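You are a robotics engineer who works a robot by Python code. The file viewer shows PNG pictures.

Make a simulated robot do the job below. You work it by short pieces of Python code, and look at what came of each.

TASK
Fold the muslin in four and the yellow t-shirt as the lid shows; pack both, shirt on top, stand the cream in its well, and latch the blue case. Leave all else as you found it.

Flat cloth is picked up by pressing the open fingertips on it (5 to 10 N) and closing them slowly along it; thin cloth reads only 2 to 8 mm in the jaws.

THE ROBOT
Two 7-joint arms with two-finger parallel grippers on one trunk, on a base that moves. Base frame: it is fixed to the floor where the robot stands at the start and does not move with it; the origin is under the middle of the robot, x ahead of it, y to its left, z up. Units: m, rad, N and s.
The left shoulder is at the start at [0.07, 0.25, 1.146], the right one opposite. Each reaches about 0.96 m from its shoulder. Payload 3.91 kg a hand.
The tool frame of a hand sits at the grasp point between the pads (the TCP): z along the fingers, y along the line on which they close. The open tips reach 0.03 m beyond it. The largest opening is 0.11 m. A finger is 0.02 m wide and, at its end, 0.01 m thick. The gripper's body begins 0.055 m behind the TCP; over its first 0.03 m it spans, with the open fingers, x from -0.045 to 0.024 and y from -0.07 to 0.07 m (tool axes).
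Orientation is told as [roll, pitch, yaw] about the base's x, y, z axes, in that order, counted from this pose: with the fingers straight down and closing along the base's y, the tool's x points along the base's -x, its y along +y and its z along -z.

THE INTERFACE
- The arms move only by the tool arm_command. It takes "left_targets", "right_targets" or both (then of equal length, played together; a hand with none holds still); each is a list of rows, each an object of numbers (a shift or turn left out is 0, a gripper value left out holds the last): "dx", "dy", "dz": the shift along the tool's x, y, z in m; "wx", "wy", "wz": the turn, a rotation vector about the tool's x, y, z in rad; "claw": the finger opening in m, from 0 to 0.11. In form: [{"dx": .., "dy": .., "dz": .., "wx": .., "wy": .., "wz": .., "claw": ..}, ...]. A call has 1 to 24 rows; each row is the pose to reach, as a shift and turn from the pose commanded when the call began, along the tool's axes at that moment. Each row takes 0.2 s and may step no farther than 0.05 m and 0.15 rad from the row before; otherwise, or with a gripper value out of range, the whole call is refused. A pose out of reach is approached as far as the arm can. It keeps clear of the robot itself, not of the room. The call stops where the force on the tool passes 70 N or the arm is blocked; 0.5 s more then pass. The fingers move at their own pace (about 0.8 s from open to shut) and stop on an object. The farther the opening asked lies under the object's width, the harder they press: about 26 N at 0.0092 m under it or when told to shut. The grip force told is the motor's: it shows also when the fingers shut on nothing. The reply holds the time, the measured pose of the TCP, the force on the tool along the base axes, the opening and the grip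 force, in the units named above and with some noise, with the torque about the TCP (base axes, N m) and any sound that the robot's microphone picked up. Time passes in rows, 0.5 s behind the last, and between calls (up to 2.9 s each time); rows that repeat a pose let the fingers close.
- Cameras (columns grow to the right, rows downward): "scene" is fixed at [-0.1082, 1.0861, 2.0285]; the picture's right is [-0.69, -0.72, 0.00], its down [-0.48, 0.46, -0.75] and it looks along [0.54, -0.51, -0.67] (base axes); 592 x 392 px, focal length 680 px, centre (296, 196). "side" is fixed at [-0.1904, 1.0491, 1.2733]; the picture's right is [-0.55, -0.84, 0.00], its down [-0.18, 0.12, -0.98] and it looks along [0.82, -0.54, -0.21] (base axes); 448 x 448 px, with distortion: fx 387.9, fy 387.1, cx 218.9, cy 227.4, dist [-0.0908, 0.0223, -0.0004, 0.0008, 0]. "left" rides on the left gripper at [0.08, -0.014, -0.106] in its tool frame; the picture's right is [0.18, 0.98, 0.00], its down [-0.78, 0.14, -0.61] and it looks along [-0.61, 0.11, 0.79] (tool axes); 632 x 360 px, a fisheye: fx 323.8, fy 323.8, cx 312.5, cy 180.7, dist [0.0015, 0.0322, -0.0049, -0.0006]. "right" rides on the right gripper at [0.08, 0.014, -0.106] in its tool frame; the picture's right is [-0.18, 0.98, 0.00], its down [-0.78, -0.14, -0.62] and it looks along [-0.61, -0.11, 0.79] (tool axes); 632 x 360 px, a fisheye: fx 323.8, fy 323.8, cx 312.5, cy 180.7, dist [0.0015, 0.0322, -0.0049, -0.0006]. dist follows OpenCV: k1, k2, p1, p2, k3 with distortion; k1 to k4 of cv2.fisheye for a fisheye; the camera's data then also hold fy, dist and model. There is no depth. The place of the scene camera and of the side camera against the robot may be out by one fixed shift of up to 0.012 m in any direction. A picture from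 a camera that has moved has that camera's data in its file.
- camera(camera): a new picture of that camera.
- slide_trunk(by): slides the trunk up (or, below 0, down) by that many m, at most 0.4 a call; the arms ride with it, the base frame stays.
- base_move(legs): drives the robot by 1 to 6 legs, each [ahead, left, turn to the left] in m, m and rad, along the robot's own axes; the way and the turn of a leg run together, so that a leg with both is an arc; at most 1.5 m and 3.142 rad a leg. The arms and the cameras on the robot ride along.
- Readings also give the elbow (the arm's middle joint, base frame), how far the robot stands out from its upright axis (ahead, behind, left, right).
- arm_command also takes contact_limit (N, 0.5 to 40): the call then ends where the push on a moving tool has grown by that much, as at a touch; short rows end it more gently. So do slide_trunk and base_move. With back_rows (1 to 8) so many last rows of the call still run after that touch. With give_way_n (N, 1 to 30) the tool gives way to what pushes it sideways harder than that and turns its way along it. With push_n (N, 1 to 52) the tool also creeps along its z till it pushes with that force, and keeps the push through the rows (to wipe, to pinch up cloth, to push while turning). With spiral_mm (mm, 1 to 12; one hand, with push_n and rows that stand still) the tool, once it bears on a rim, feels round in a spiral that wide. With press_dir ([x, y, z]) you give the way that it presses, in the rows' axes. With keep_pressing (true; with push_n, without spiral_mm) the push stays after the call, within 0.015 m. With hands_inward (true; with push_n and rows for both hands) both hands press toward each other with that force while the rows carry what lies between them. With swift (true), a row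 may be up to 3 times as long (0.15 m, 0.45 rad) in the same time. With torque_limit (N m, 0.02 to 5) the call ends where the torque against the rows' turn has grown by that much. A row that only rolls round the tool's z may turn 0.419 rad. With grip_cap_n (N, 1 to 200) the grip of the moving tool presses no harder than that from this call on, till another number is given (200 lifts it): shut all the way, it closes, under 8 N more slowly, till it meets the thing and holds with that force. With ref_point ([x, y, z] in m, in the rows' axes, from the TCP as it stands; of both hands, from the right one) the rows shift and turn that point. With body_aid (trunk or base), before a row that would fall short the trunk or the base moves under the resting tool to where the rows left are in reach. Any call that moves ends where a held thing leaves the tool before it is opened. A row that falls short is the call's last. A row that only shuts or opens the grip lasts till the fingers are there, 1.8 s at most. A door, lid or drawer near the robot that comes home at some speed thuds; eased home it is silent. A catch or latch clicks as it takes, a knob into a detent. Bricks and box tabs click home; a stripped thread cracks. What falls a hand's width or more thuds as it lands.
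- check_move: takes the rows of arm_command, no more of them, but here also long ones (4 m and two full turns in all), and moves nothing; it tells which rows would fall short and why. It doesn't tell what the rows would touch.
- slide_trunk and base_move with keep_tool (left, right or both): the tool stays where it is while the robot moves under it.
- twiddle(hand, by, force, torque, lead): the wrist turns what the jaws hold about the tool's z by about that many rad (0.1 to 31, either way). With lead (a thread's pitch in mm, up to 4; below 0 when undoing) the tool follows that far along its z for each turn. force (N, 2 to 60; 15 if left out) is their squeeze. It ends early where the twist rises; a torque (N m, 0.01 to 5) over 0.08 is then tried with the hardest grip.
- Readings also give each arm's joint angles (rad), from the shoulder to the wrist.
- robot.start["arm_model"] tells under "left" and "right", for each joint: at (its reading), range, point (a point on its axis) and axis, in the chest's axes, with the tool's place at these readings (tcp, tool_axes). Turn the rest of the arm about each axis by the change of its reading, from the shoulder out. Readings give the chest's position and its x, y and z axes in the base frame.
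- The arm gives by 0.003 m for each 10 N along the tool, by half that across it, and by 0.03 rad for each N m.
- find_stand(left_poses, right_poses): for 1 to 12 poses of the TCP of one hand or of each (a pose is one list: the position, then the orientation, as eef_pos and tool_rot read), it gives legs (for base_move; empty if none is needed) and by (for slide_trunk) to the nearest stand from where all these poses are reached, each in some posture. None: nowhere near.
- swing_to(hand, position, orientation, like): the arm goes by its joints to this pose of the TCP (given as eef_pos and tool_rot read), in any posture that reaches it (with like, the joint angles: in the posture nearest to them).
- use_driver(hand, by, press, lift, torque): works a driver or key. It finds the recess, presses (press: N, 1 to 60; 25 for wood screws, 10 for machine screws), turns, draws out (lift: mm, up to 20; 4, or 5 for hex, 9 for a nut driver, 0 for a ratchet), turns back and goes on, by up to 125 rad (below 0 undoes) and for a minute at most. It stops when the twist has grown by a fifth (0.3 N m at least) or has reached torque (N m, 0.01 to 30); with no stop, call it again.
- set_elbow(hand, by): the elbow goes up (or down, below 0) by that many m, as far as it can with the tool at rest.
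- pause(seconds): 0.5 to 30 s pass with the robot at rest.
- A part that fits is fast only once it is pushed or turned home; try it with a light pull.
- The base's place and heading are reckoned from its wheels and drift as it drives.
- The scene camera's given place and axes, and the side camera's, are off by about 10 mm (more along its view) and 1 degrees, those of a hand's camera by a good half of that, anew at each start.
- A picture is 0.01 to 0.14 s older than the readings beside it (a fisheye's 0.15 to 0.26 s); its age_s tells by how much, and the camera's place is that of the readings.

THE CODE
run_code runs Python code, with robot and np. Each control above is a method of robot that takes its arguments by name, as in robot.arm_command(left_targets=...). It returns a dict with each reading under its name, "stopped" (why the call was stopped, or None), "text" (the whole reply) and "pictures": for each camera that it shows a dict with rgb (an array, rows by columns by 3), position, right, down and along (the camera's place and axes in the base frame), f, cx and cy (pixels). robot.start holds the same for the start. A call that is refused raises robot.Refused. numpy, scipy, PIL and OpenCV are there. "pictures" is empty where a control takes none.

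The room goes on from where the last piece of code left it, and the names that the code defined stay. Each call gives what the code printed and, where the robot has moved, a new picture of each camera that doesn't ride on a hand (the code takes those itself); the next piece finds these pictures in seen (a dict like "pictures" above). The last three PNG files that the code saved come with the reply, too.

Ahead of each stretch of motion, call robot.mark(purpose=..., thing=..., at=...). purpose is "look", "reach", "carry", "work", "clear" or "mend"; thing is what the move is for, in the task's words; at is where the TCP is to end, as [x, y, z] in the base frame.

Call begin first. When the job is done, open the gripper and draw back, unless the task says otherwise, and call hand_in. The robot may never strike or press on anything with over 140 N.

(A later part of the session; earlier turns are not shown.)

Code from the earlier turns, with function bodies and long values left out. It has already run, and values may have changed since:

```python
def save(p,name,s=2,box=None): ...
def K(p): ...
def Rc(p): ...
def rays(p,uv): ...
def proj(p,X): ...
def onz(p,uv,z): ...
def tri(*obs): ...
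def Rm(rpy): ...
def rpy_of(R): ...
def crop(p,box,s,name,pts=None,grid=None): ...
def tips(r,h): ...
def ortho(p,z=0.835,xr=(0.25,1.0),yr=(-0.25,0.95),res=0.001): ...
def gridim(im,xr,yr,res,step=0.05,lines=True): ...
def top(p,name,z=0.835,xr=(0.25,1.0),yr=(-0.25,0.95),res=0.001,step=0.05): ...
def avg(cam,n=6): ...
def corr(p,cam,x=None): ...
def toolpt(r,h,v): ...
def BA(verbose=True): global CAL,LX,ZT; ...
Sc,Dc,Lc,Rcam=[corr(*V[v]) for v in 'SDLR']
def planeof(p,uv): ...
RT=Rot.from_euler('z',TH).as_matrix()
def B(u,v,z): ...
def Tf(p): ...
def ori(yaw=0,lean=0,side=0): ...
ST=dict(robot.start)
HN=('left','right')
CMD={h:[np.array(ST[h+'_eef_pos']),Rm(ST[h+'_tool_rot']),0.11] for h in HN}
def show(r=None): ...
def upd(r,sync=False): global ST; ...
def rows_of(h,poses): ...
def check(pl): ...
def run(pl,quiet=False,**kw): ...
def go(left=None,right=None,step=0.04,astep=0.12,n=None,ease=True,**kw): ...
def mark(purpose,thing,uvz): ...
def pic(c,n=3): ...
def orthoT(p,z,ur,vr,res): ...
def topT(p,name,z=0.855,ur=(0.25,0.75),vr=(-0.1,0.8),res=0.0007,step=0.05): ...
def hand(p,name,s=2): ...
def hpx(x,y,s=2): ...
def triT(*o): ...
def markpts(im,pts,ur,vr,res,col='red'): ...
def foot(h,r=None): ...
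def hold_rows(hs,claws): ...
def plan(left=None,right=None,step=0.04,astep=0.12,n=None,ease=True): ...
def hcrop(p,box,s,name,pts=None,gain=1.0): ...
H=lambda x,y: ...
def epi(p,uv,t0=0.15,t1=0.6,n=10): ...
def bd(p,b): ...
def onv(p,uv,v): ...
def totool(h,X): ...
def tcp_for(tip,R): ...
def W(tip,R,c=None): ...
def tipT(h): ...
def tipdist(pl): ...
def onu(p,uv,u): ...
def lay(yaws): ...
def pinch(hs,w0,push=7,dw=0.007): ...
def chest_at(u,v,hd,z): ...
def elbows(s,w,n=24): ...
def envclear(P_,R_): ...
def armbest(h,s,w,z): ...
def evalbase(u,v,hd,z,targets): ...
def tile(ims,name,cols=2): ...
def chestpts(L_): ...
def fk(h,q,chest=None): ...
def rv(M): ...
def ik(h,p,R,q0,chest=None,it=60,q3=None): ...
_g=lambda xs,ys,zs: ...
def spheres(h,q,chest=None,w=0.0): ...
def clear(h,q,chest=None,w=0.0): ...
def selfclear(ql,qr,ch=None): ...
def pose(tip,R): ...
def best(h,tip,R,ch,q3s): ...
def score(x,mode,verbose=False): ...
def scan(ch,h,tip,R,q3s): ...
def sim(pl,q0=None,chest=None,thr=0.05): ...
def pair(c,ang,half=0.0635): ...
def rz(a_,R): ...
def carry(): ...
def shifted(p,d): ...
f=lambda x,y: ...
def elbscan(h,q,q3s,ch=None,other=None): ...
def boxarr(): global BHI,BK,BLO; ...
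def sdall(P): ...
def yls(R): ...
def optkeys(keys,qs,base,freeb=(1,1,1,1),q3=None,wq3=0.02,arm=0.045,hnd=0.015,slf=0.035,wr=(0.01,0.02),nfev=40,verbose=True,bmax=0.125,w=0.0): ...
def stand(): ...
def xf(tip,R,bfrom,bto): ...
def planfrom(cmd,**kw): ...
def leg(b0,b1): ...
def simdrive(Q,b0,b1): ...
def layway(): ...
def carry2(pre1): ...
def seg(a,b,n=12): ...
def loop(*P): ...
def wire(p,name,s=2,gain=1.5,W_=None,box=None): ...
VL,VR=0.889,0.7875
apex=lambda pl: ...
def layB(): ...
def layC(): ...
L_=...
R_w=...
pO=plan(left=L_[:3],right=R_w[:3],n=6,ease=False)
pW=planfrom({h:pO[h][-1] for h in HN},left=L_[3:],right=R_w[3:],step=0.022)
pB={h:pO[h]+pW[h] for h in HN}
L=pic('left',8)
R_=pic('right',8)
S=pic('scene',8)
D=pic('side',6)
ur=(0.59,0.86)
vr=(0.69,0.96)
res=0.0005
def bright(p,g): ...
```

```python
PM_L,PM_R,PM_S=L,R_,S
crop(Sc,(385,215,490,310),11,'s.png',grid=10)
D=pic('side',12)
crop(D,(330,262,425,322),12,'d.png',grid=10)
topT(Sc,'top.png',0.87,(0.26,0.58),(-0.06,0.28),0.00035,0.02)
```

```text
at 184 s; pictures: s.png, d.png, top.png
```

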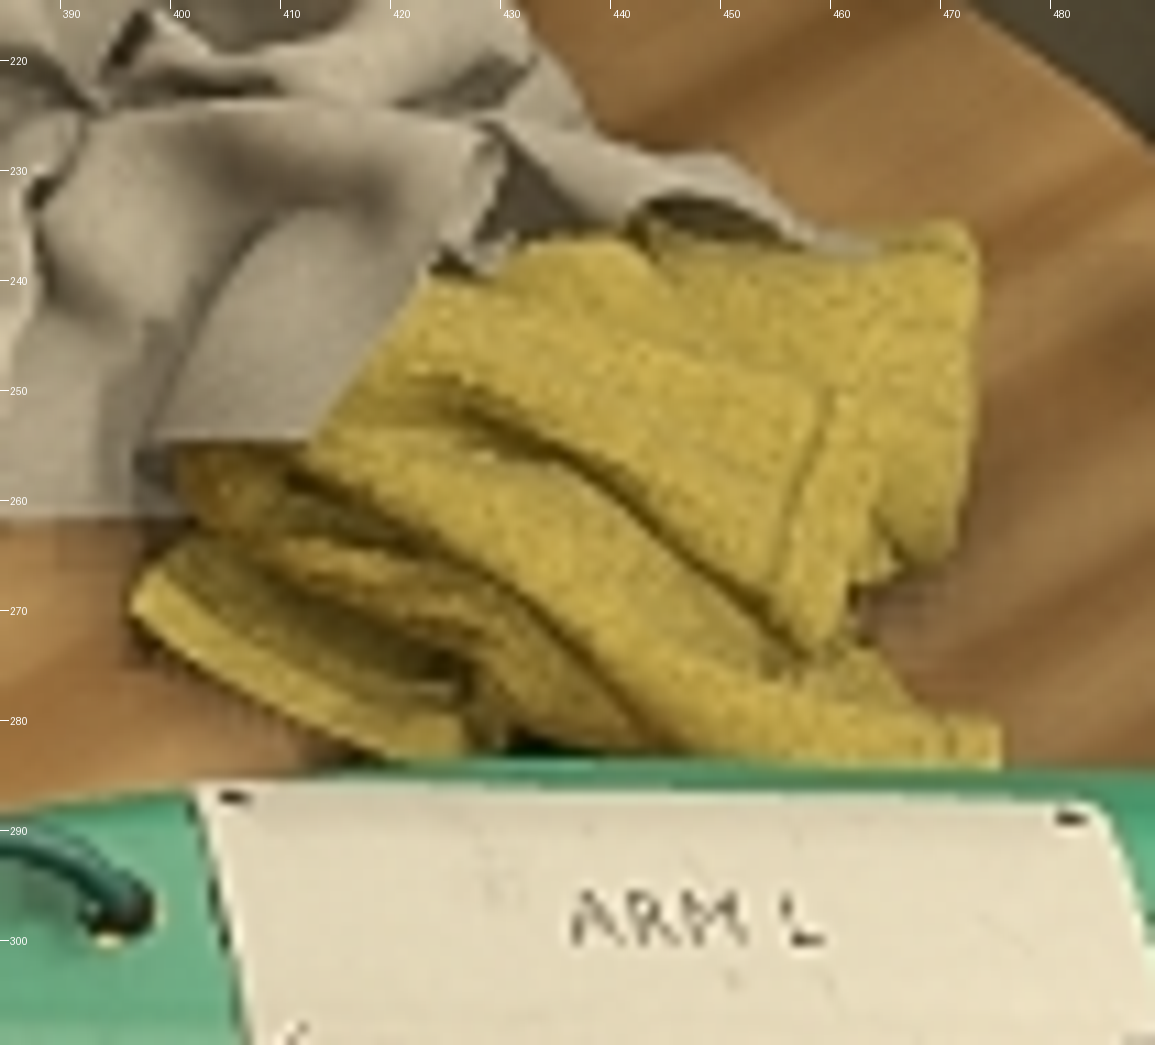

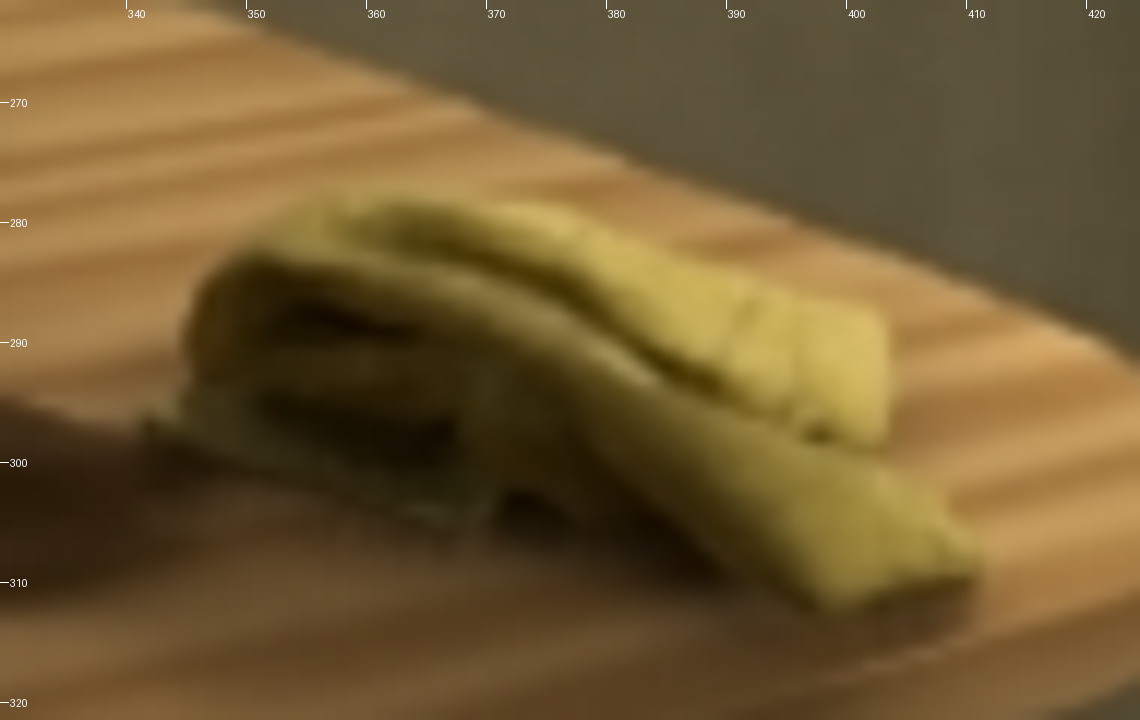

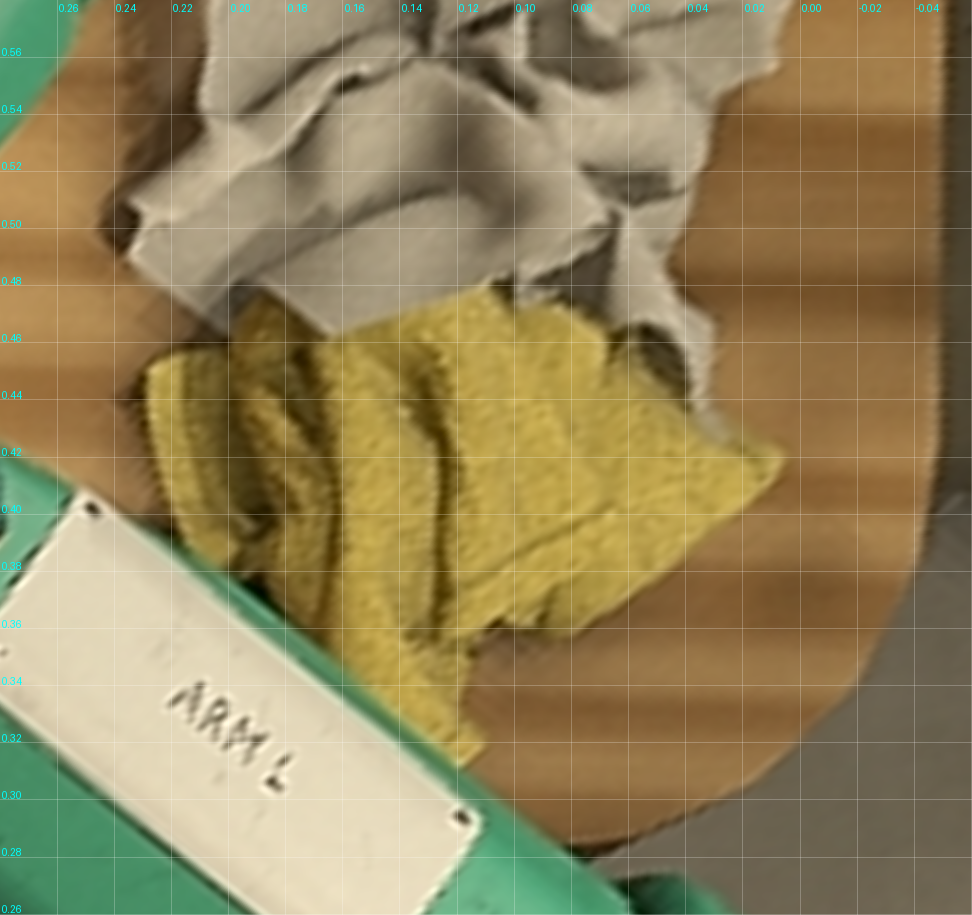

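```python
b3=np.array([-0.085,0.27,0.0,stand()[3]])
Q={h:np.array(ST[h+'_joint angles']) for h in HN}
simdrive(Q,stand(),b3);print(leg(stand(),b3))
ch3=chest_at(*b3)
cmd3={h:(*fk(h,Q[h],ch3)[:2],CMD[h][2]) for h in HN}
for h in HN: print(h,Tf(cmd3[h][0]),yls(cmd3[h][1]))
pS=planfrom(cmd3,left=[W((0.60,0.50,1.04),ori(-70,5,0),0.03),W((0.50,0.44,1.04),ori(-25,0,-5),0.04),W((0.46,0.40,1.03),ori(0,0,-10),0.044)],
   right=[W((0.57,0.26,1.04),ori(-200,5,8),0.03),W((0.49,0.16,1.04),ori(-100,0,0),0.05),W((0.46,0.115,1.02),ori(0,0,0),0.07)],astep=0.14)
print(len(pS['left']));Q2=sim(pS,Q,ch3)
```

```text
drive {'lbin': (0.031, 'body'), 'llid2': (0.07, 'body'), 'llid3': (0.071, 'body'), 'ltowel': (0.015, 'body'), 'rtowel': (0.068, 'body')}
[-0.1770367454884235, 0.06277850084637918, -0.5406826880590526]
left [0.7236 0.4814 1.0554] [-118.   17.   12.]
right [0.6449 0.3819 1.052 ] [79. 23. 19.]
45
left elbow [0.3  0.74 1.38] q [ 1.9   0.64 -2.1   1.88  1.83 -1.03  1.1 ] err 0.0002 lim {} {'towel': (0.028, 'body')}
right elbow [ 0.3  -0.22  1.24] q [ 1.44  0.69 -1.52  1.87 -1.67  1.57 -1.96] err 0.0001 lim {} {}
  self (0.045, 'wrist', 'body')
at 184 s; pictures: none, as the robot has not moved
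```

```python
def toshirt(): return dict(left=[W((0.58,0.45,1.03),ori(-105,8,2),0.03),W((0.43,0.335,1.02),ori(-90,0,-5),0.044)],right=[W((0.585,0.25,1.03),ori(-232,10,8),0.03),W((0.52,0.11,1.0),ori(-180,0,0),0.05)])
pS=planfrom(cmd3,**toshirt(),astep=0.13);print(len(pS['left']));Q2=sim(pS,Q,ch3)
mark('reach','yellow t-shirt',(0.52,0.11,1.03))
r=upd(robot.base_move(legs=[leg(stand(),b3)]),sync=True);print(r['stopped'],stand())
pS=plan(**toshirt(),astep=0.13);sim(pS)
r=run(pS)
L=pic('left',8);R_=pic('right',8);S=pic('scene',8);D=pic('side',6)
hand(bright(L,1.3),'l.png');hand(bright(R_,1.3),'r.png')
ur=(0.27,0.56);vr=(-0.04,0.26);res=0.0005
tile([topT(bright(p,1.4),None,0.875,ur,vr,res,0.02) for p in (L,R_,S)],'top.png',3)
```

```text
17
left elbow [0.33 0.69 1.37] q [ 1.83  0.48 -2.    1.9   1.73 -1.12 -0.23] err 0.0 lim {} {'towel': (0.033, 'body')}
right elbow [ 0.31 -0.2   1.21] q [ 1.36  0.62 -1.43  1.66 -1.74  1.6   1.03] err 0.0 lim {} {}
  self (0.042, 'body', 'body')
None [-0.0845  0.2656  0.454   1.2799]
left elbow [0.33 0.69 1.37] q [ 1.84  0.48 -2.    1.9   1.73 -1.13 -0.24] err 0.0002 lim {} {'towel': (0.031, 'body')}
right elbow [ 0.31 -0.2   1.21] q [ 1.36  0.62 -1.43  1.66 -1.74  1.6   1.04] err 0.0 lim {} {}
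  self (0.042, 'wrist', 'body')
  | left joints allow a turn about the tool's z of: [2.618, -3.491] / right joints allow a turn about the tool's z of: [1.92, -4.014]
t 191.0 stopped None
  left uvz [0.4302 0.3378 1.0497] rpyT [  0.   -4.7 -90. ] w 0.0448 g 0.1 F [-0.1, 0.4, 0.2] elb [0.327 0.687 1.369] q [1.84, 0.48, -2.0, 1.91, 1.72, -1.13, -0.23]
  right uvz [0.5202 0.1095 1.0286] rpyT [ -0.1  -0.1 179.9] w 0.0512 g 0.0 F [-0.3, -0.1, 0.0] elb [ 0.311 -0.199  1.21 ] q [1.35, 0.62, -1.42, 1.67, -1.75, 1.61, 1.04]
at 191 s; pictures: scene, side, l.png, r.png, top.png
```

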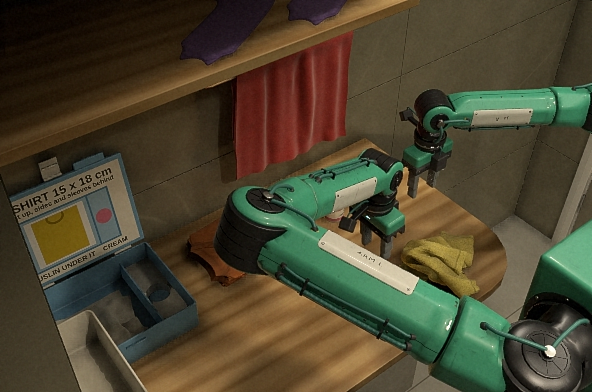

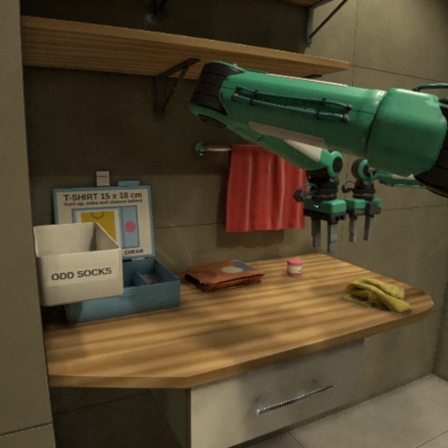

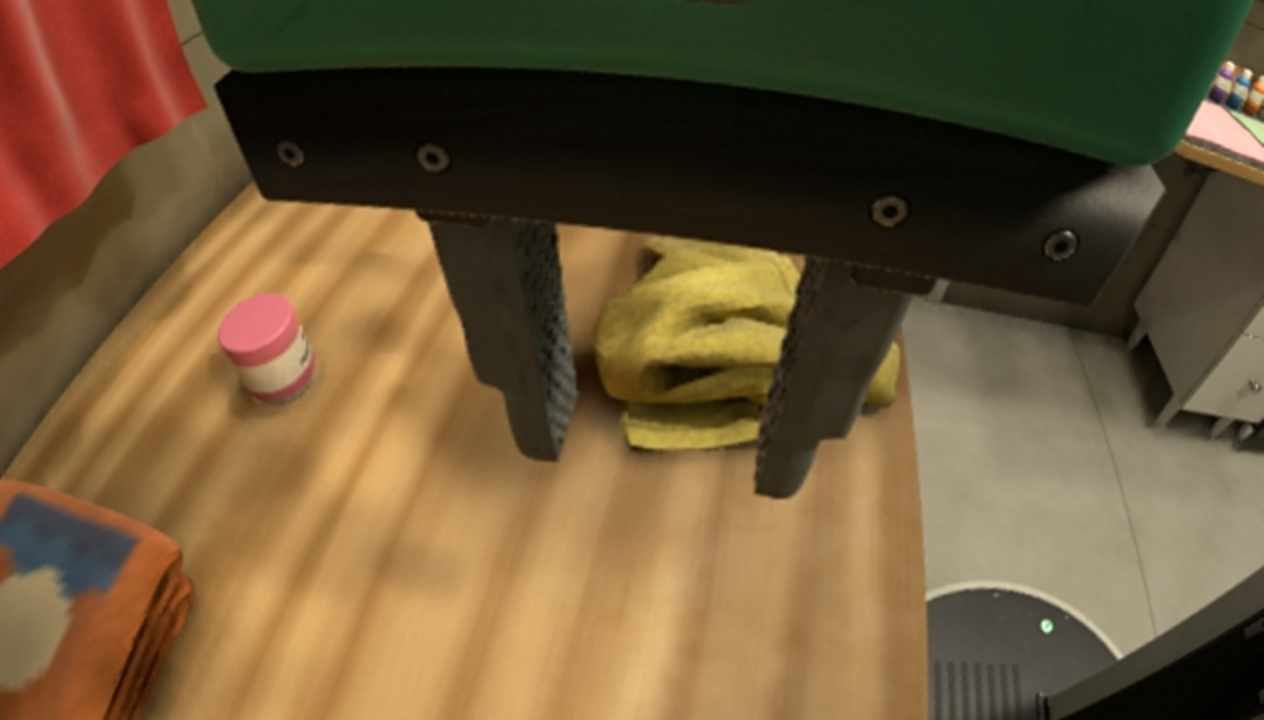

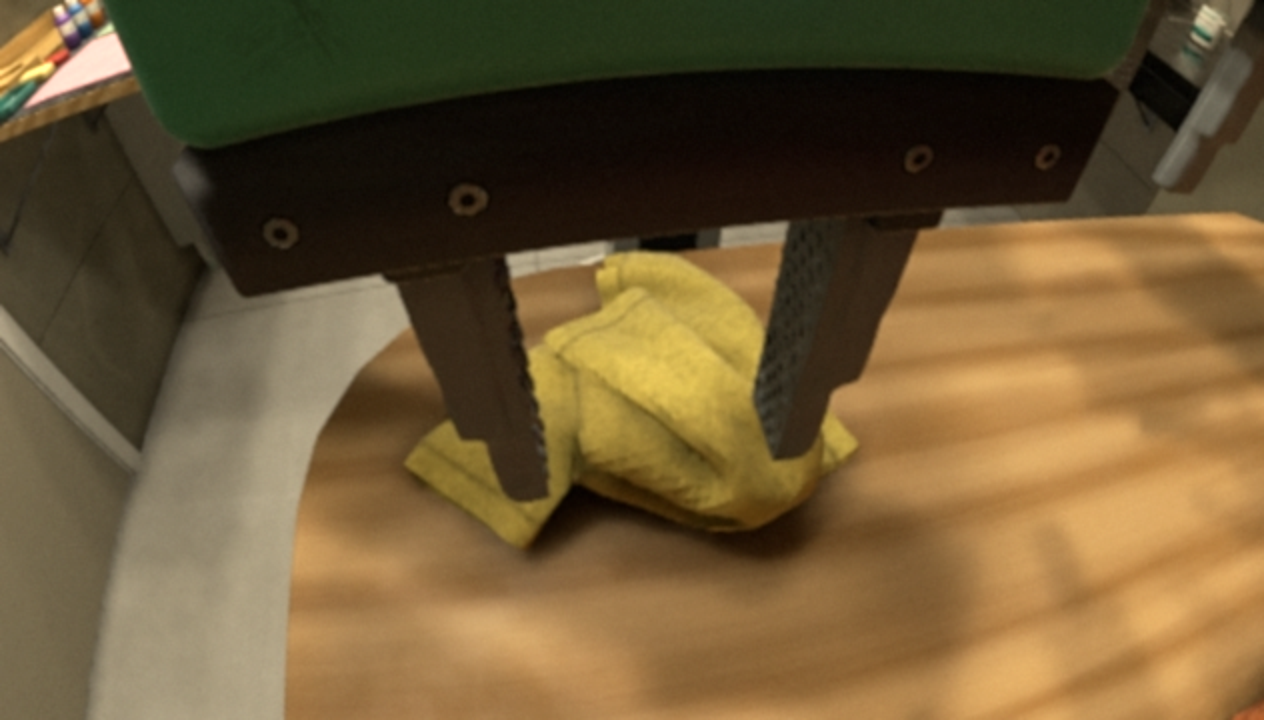

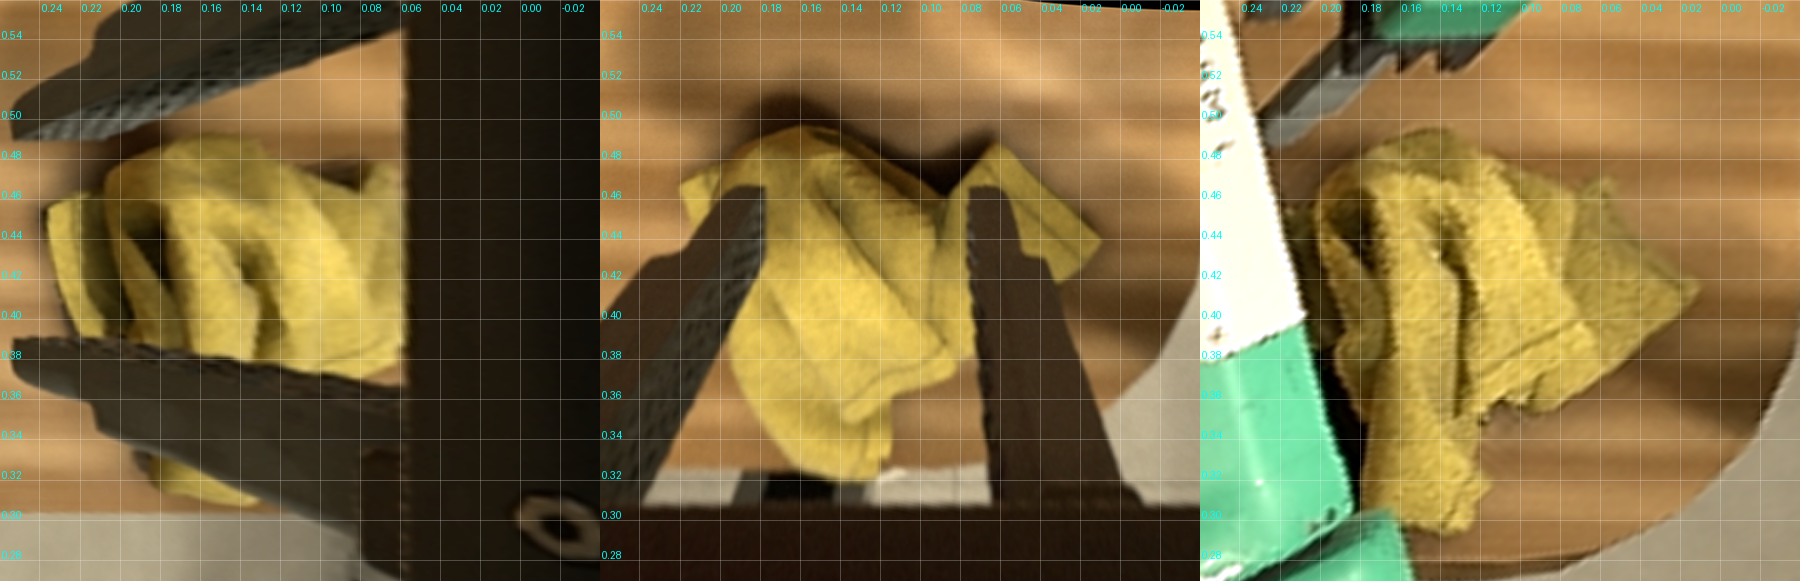

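```python
L=pic('left',12);R_=pic('right',12);S=pic('scene',12)
hcrop(R_,(195,115,440,285),6,'r.png',gain=1.45)
hcrop(L,(285,110,460,235),8,'l.png',gain=1.45)
crop(bright(S,1.5),(392,222,488,304),12,'s.png',grid=10)
SH0=(L,R_,S)
```

```text
at 191 s; pictures: r.png, l.png, s.png
```

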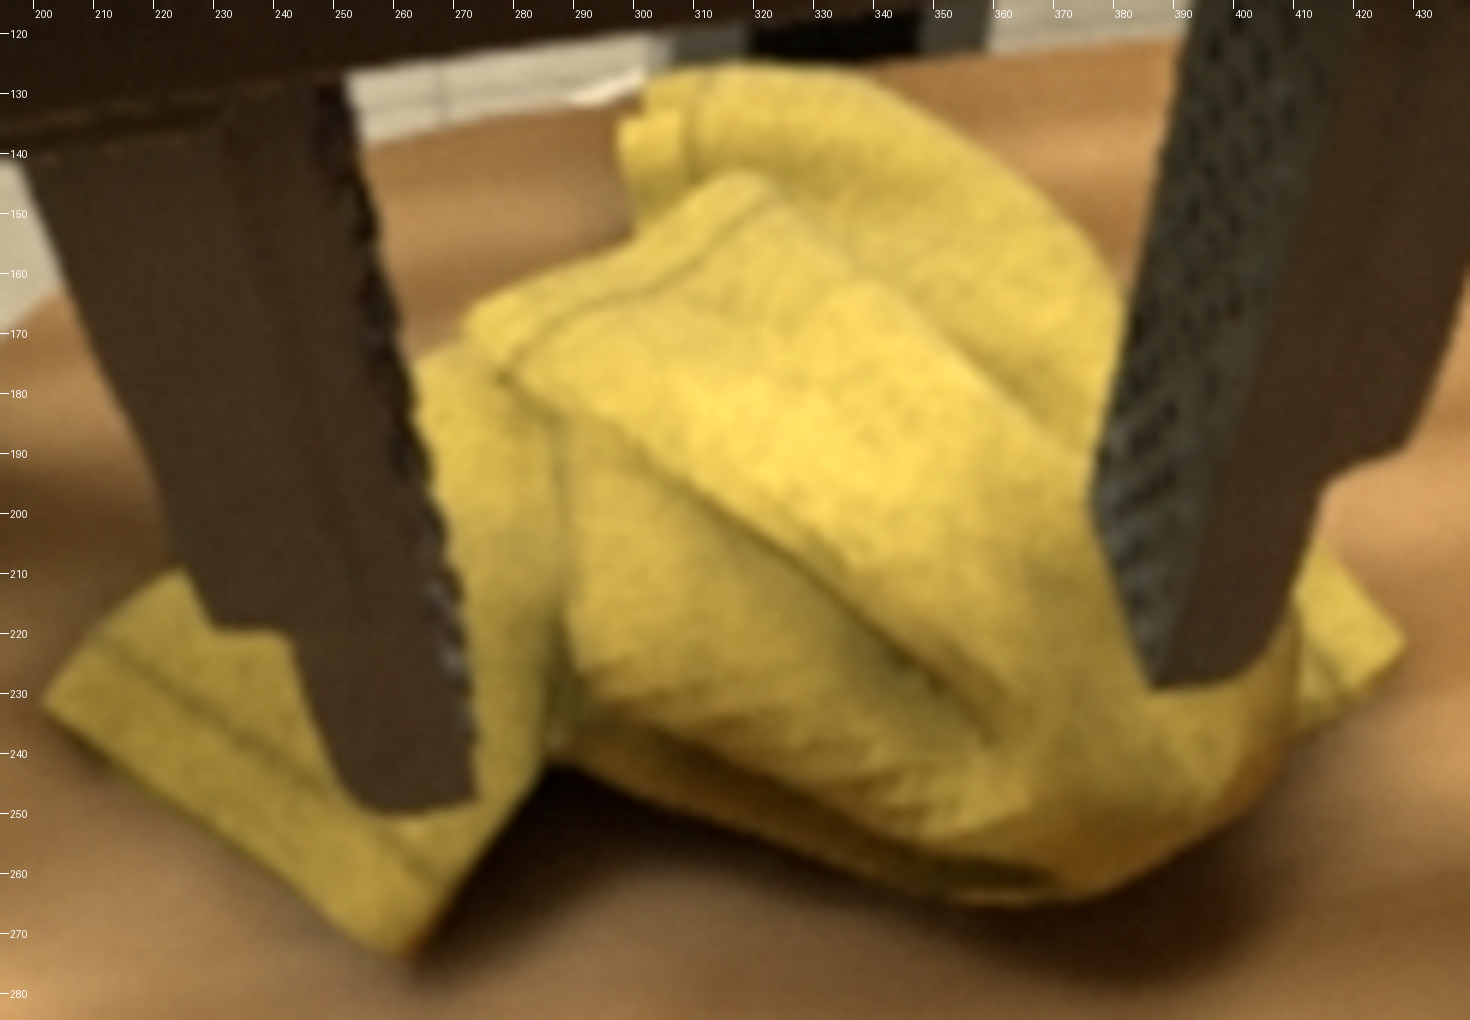

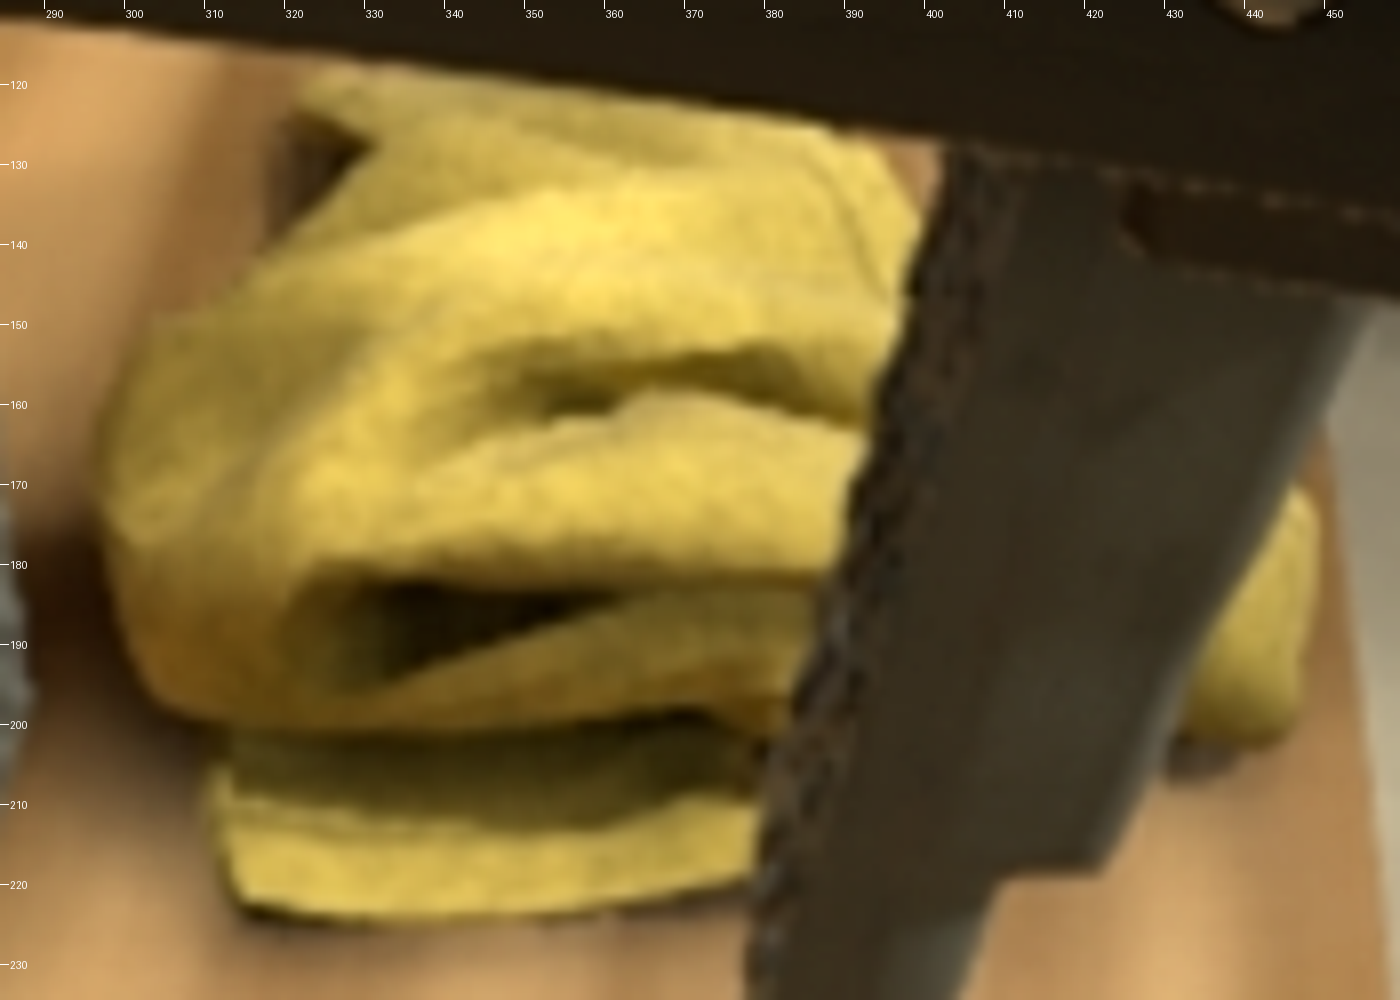

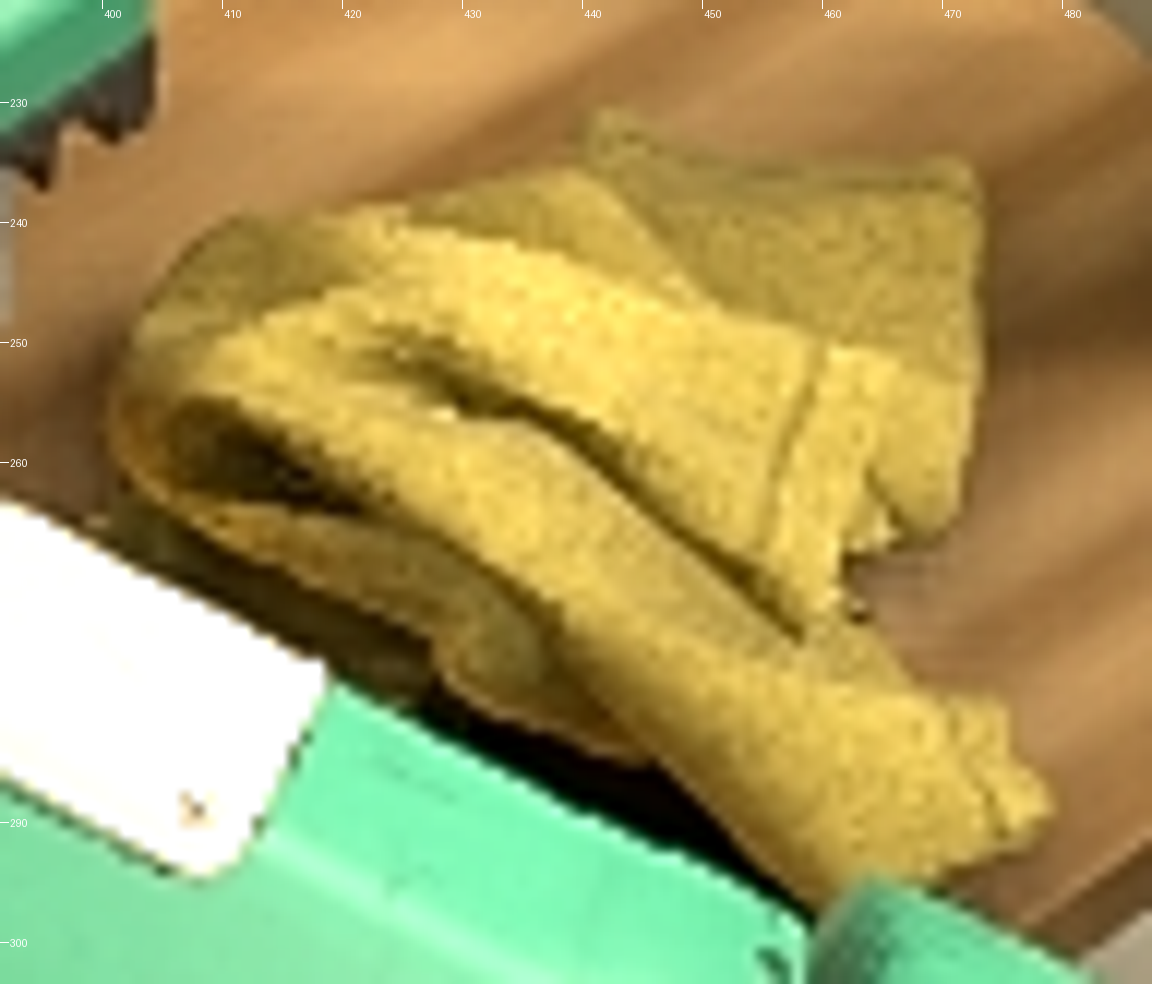

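```python
print('R cuff top',triT((R_,H(202,232)),(S,(472.3,236))))
print('R cuff low',triT((R_,H(260,273)),(S,(440.5,231.5))))
print('L cuff far',triT((R_,H(428,222)),(L,H(315,222.5))))
print('hem',triT((R_,H(272,168)),(S,(466,251))),triT((R_,H(318,143)),(S,(460,273))))
ur=(0.62,0.75);vr=(0.15,0.28);res=0.0003
tile([topT(bright(p,1.3),None,0.9025,ur,vr,res,0.02) for p in (L,Sc,PM_S)],'c.png',3)
ur=(0.27,0.56);vr=(-0.04,0.26);res=0.0005
tile([topT(bright(p,1.4),None,0.856,ur,vr,res,0.02) for p in (L,R_,Sc)],'top.png',3)
```

```text
R cuff top (array([ 0.4255, -0.0006,  0.8551]), [0.0042, 0.0042])
R cuff low (array([0.4801, 0.0559, 0.8632]), [0.0048, 0.0048])
L cuff far (array([0.4586, 0.227 , 0.8599]), [0.0011, 0.0011])
hem (array([0.3839, 0.0795, 0.8894]), [0.0046, 0.0046]) (array([0.3514, 0.1327, 0.8805]), [0.0031, 0.0031])
at 191 s; pictures: c.png, top.png
```

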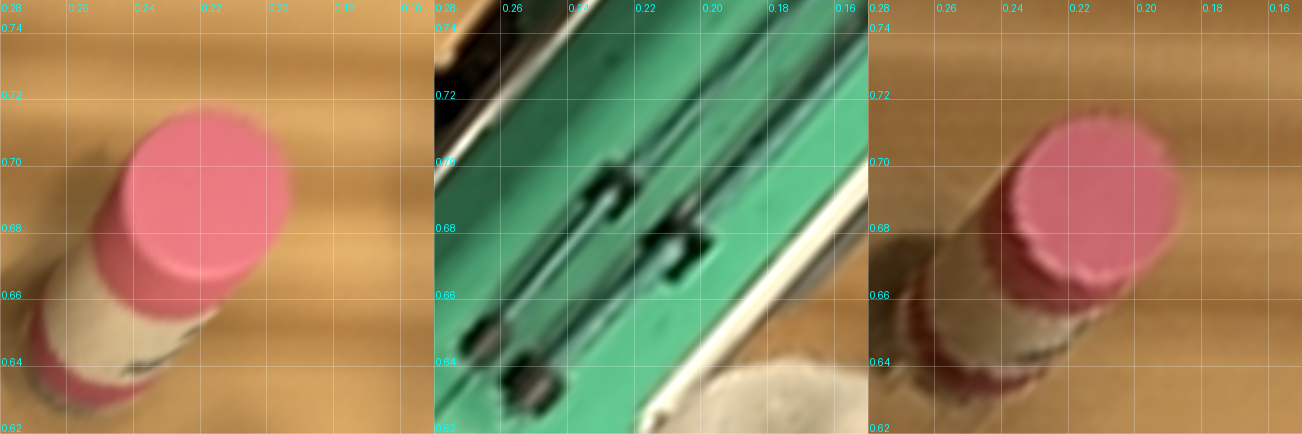

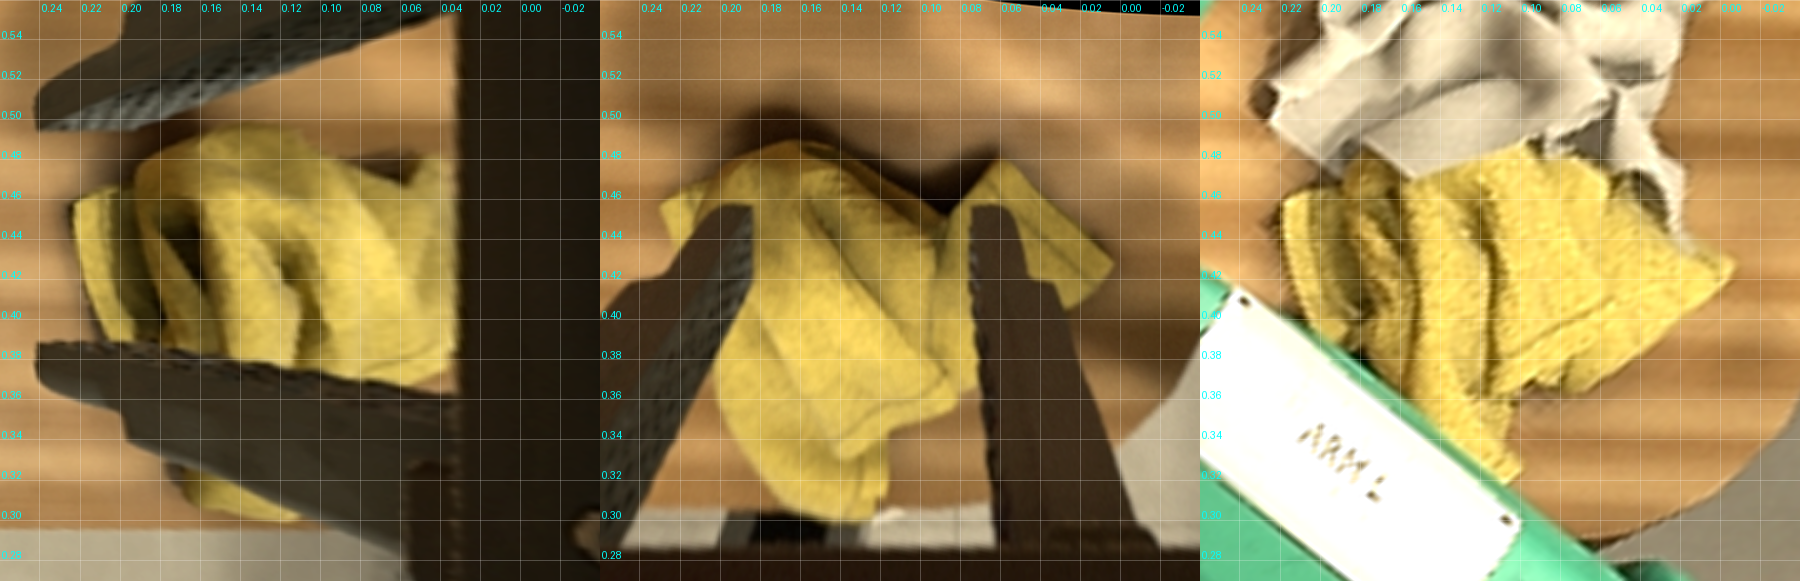

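```python
DRIFT=np.array([0.001,0.007,0.0])
_corr0=corr
def pic(c,n=3):
    q=_corr0(avg(c,n),c)
    if c in('scene','side'): q['position']=q['position']+RT@DRIFT
    return q
pS=plan(left=[W((0.42,0.27,0.98),ori(-85,0,-7),0.046),W((0.412,0.222,0.925),ori(-79,0,-9),0.046),W((0.41,0.21,0.895),ori(-77,0,-9),0.046)],
        right=[W((0.47,0.065,0.97),ori(-105,0,3),0.046),W((0.435,0.043,0.925),ori(-58,0,6),0.046),W((0.428,0.043,0.895),ori(-48,0,6),0.046)],astep=0.14)
print(len(pS['left']));Q2=sim(pS)
mark('reach','yellow t-shirt',(0.42,0.125,0.885))
r=run(pS)
L=pic('left',6);R_=pic('right',6)
ur=(0.33,0.53);vr=(-0.03,0.27);res=0.0004
tile([markpts(topT(bright(p,1.4),None,0.858,ur,vr,res,0.02),foot('left')+foot('right'),ur,vr,res) for p in (L,R_)],'top.png',2)
tile([hand(bright(L,1.3),None,1.6),hand(bright(R_,1.3),None,1.6)],'h.png',1)
```

```text
21
left elbow [0.37 0.57 1.28] q [ 1.61  0.18 -2.06  1.71  1.55 -0.93  0.17] err 0.0001 lim {} {}
right elbow [ 0.23 -0.29  1.19] q [ 1.22  0.9  -1.58  1.92 -1.82  1.29 -1.26] err 0.0002 lim {} {}
  self (0.06, 'body', 'cam')
  | left joints allow a turn about the tool's z of: [3.142, -2.793] / right joints allow a turn about the tool's z of: [4.363, -1.745]
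t 195.8 stopped None
  left uvz [0.4101 0.2139 0.9242] rpyT [ -2.   -8.5 -76.9] w 0.0448 g 0.0 F [-0.1, 0.2, 0.3] elb [0.373 0.571 1.285] q [1.6, 0.18, -2.05, 1.71, 1.53, -0.94, 0.18]
  right uvz [0.4279 0.04   0.9235] rpyT [  4.1   4.6 -47.7] w 0.0452 g 0.0 F [-0.2, 0.0, 0.3] elb [ 0.228 -0.286  1.188] q [1.21, 0.91, -1.57, 1.92, -1.83, 1.29, -1.26]
at 196 s; pictures: scene, side, top.png, h.png
```

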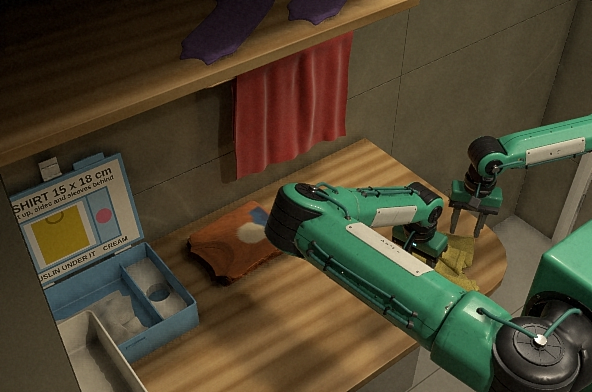

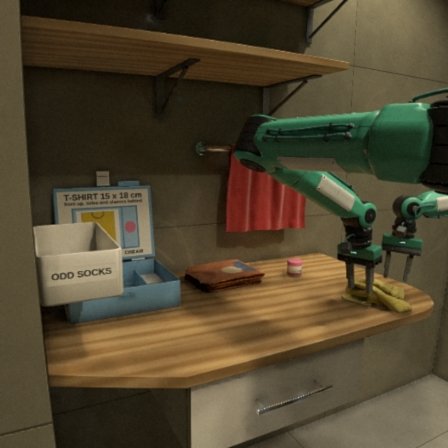

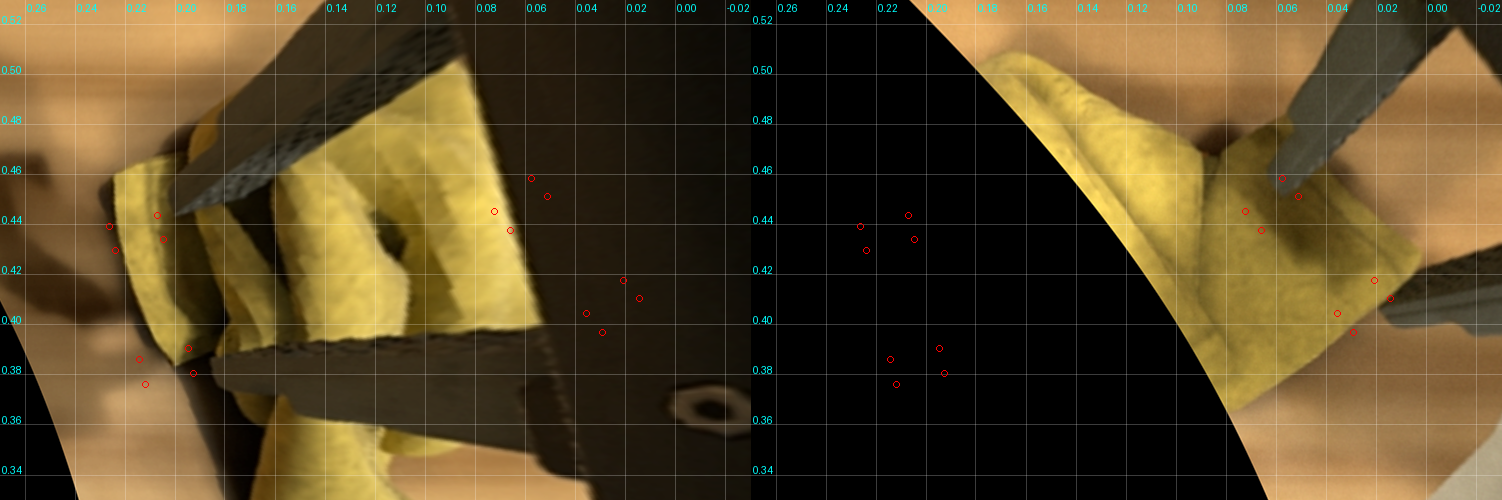

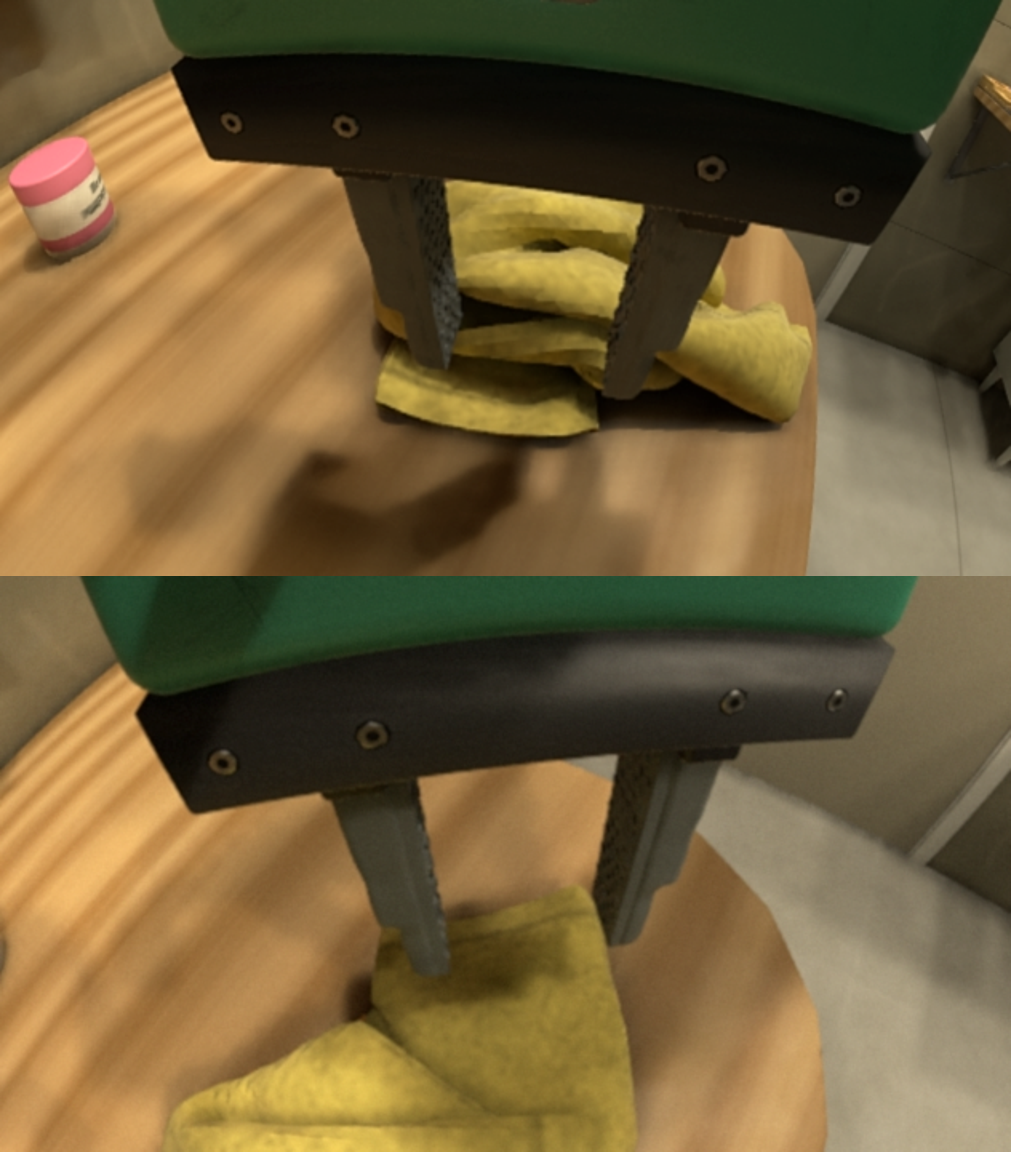

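```python
mark('reach','yellow t-shirt',(0.42,0.125,0.885))
r=go(left=[W((0.415,0.207,0.879),ori(-74,0,-9),0.046),W((0.416,0.203,0.867),ori(-73,0,-9),0.046)],right=[W((0.43,0.045,0.879),ori(-48,0,4),0.046),W((0.4305,0.046,0.867),ori(-48,0,4),0.046)],step=0.012,quiet=True)
r=pinch(['left','right'],0.046)
for h in HN: print(h,tipT(h))
L=pic('left',6);R_=pic('right',6)
tile([hand(bright(L,1.4),None,1.6),hand(bright(R_,1.4),None,1.6)],'h.png',1)
```

```text
| left joints allow a turn about the tool's z of: [3.142, -2.793] / right joints allow a turn about the tool's z of: [4.363, -1.745]
  | left joints allow a turn about the tool's z of: [3.142, -2.793] / right joints allow a turn about the tool's z of: [4.363, -1.745]
t 200.8 stopped None
  left uvz [0.4161 0.205  0.8855] rpyT [ -2.4  -8.3 -72.7] w 0.0032 g 18.8 F [0.2, 1.0, 5.2] elb [0.374 0.554 1.259] q [1.54, 0.13, -2.08, 1.63, 1.5, -0.9, 0.24]
  right uvz [0.431  0.0453 0.8862] rpyT [  3.1   3.  -47.8] w 0.0052 g 26.1 F [-0.3, -0.6, 7.2] elb [ 0.238 -0.272  1.175] q [1.18, 0.86, -1.62, 1.87, -1.89, 1.25, -1.24]
left [0.4162 0.2005 0.8558]
right [0.4312 0.0476 0.8563]
at 201 s; pictures: scene, side, h.png
```

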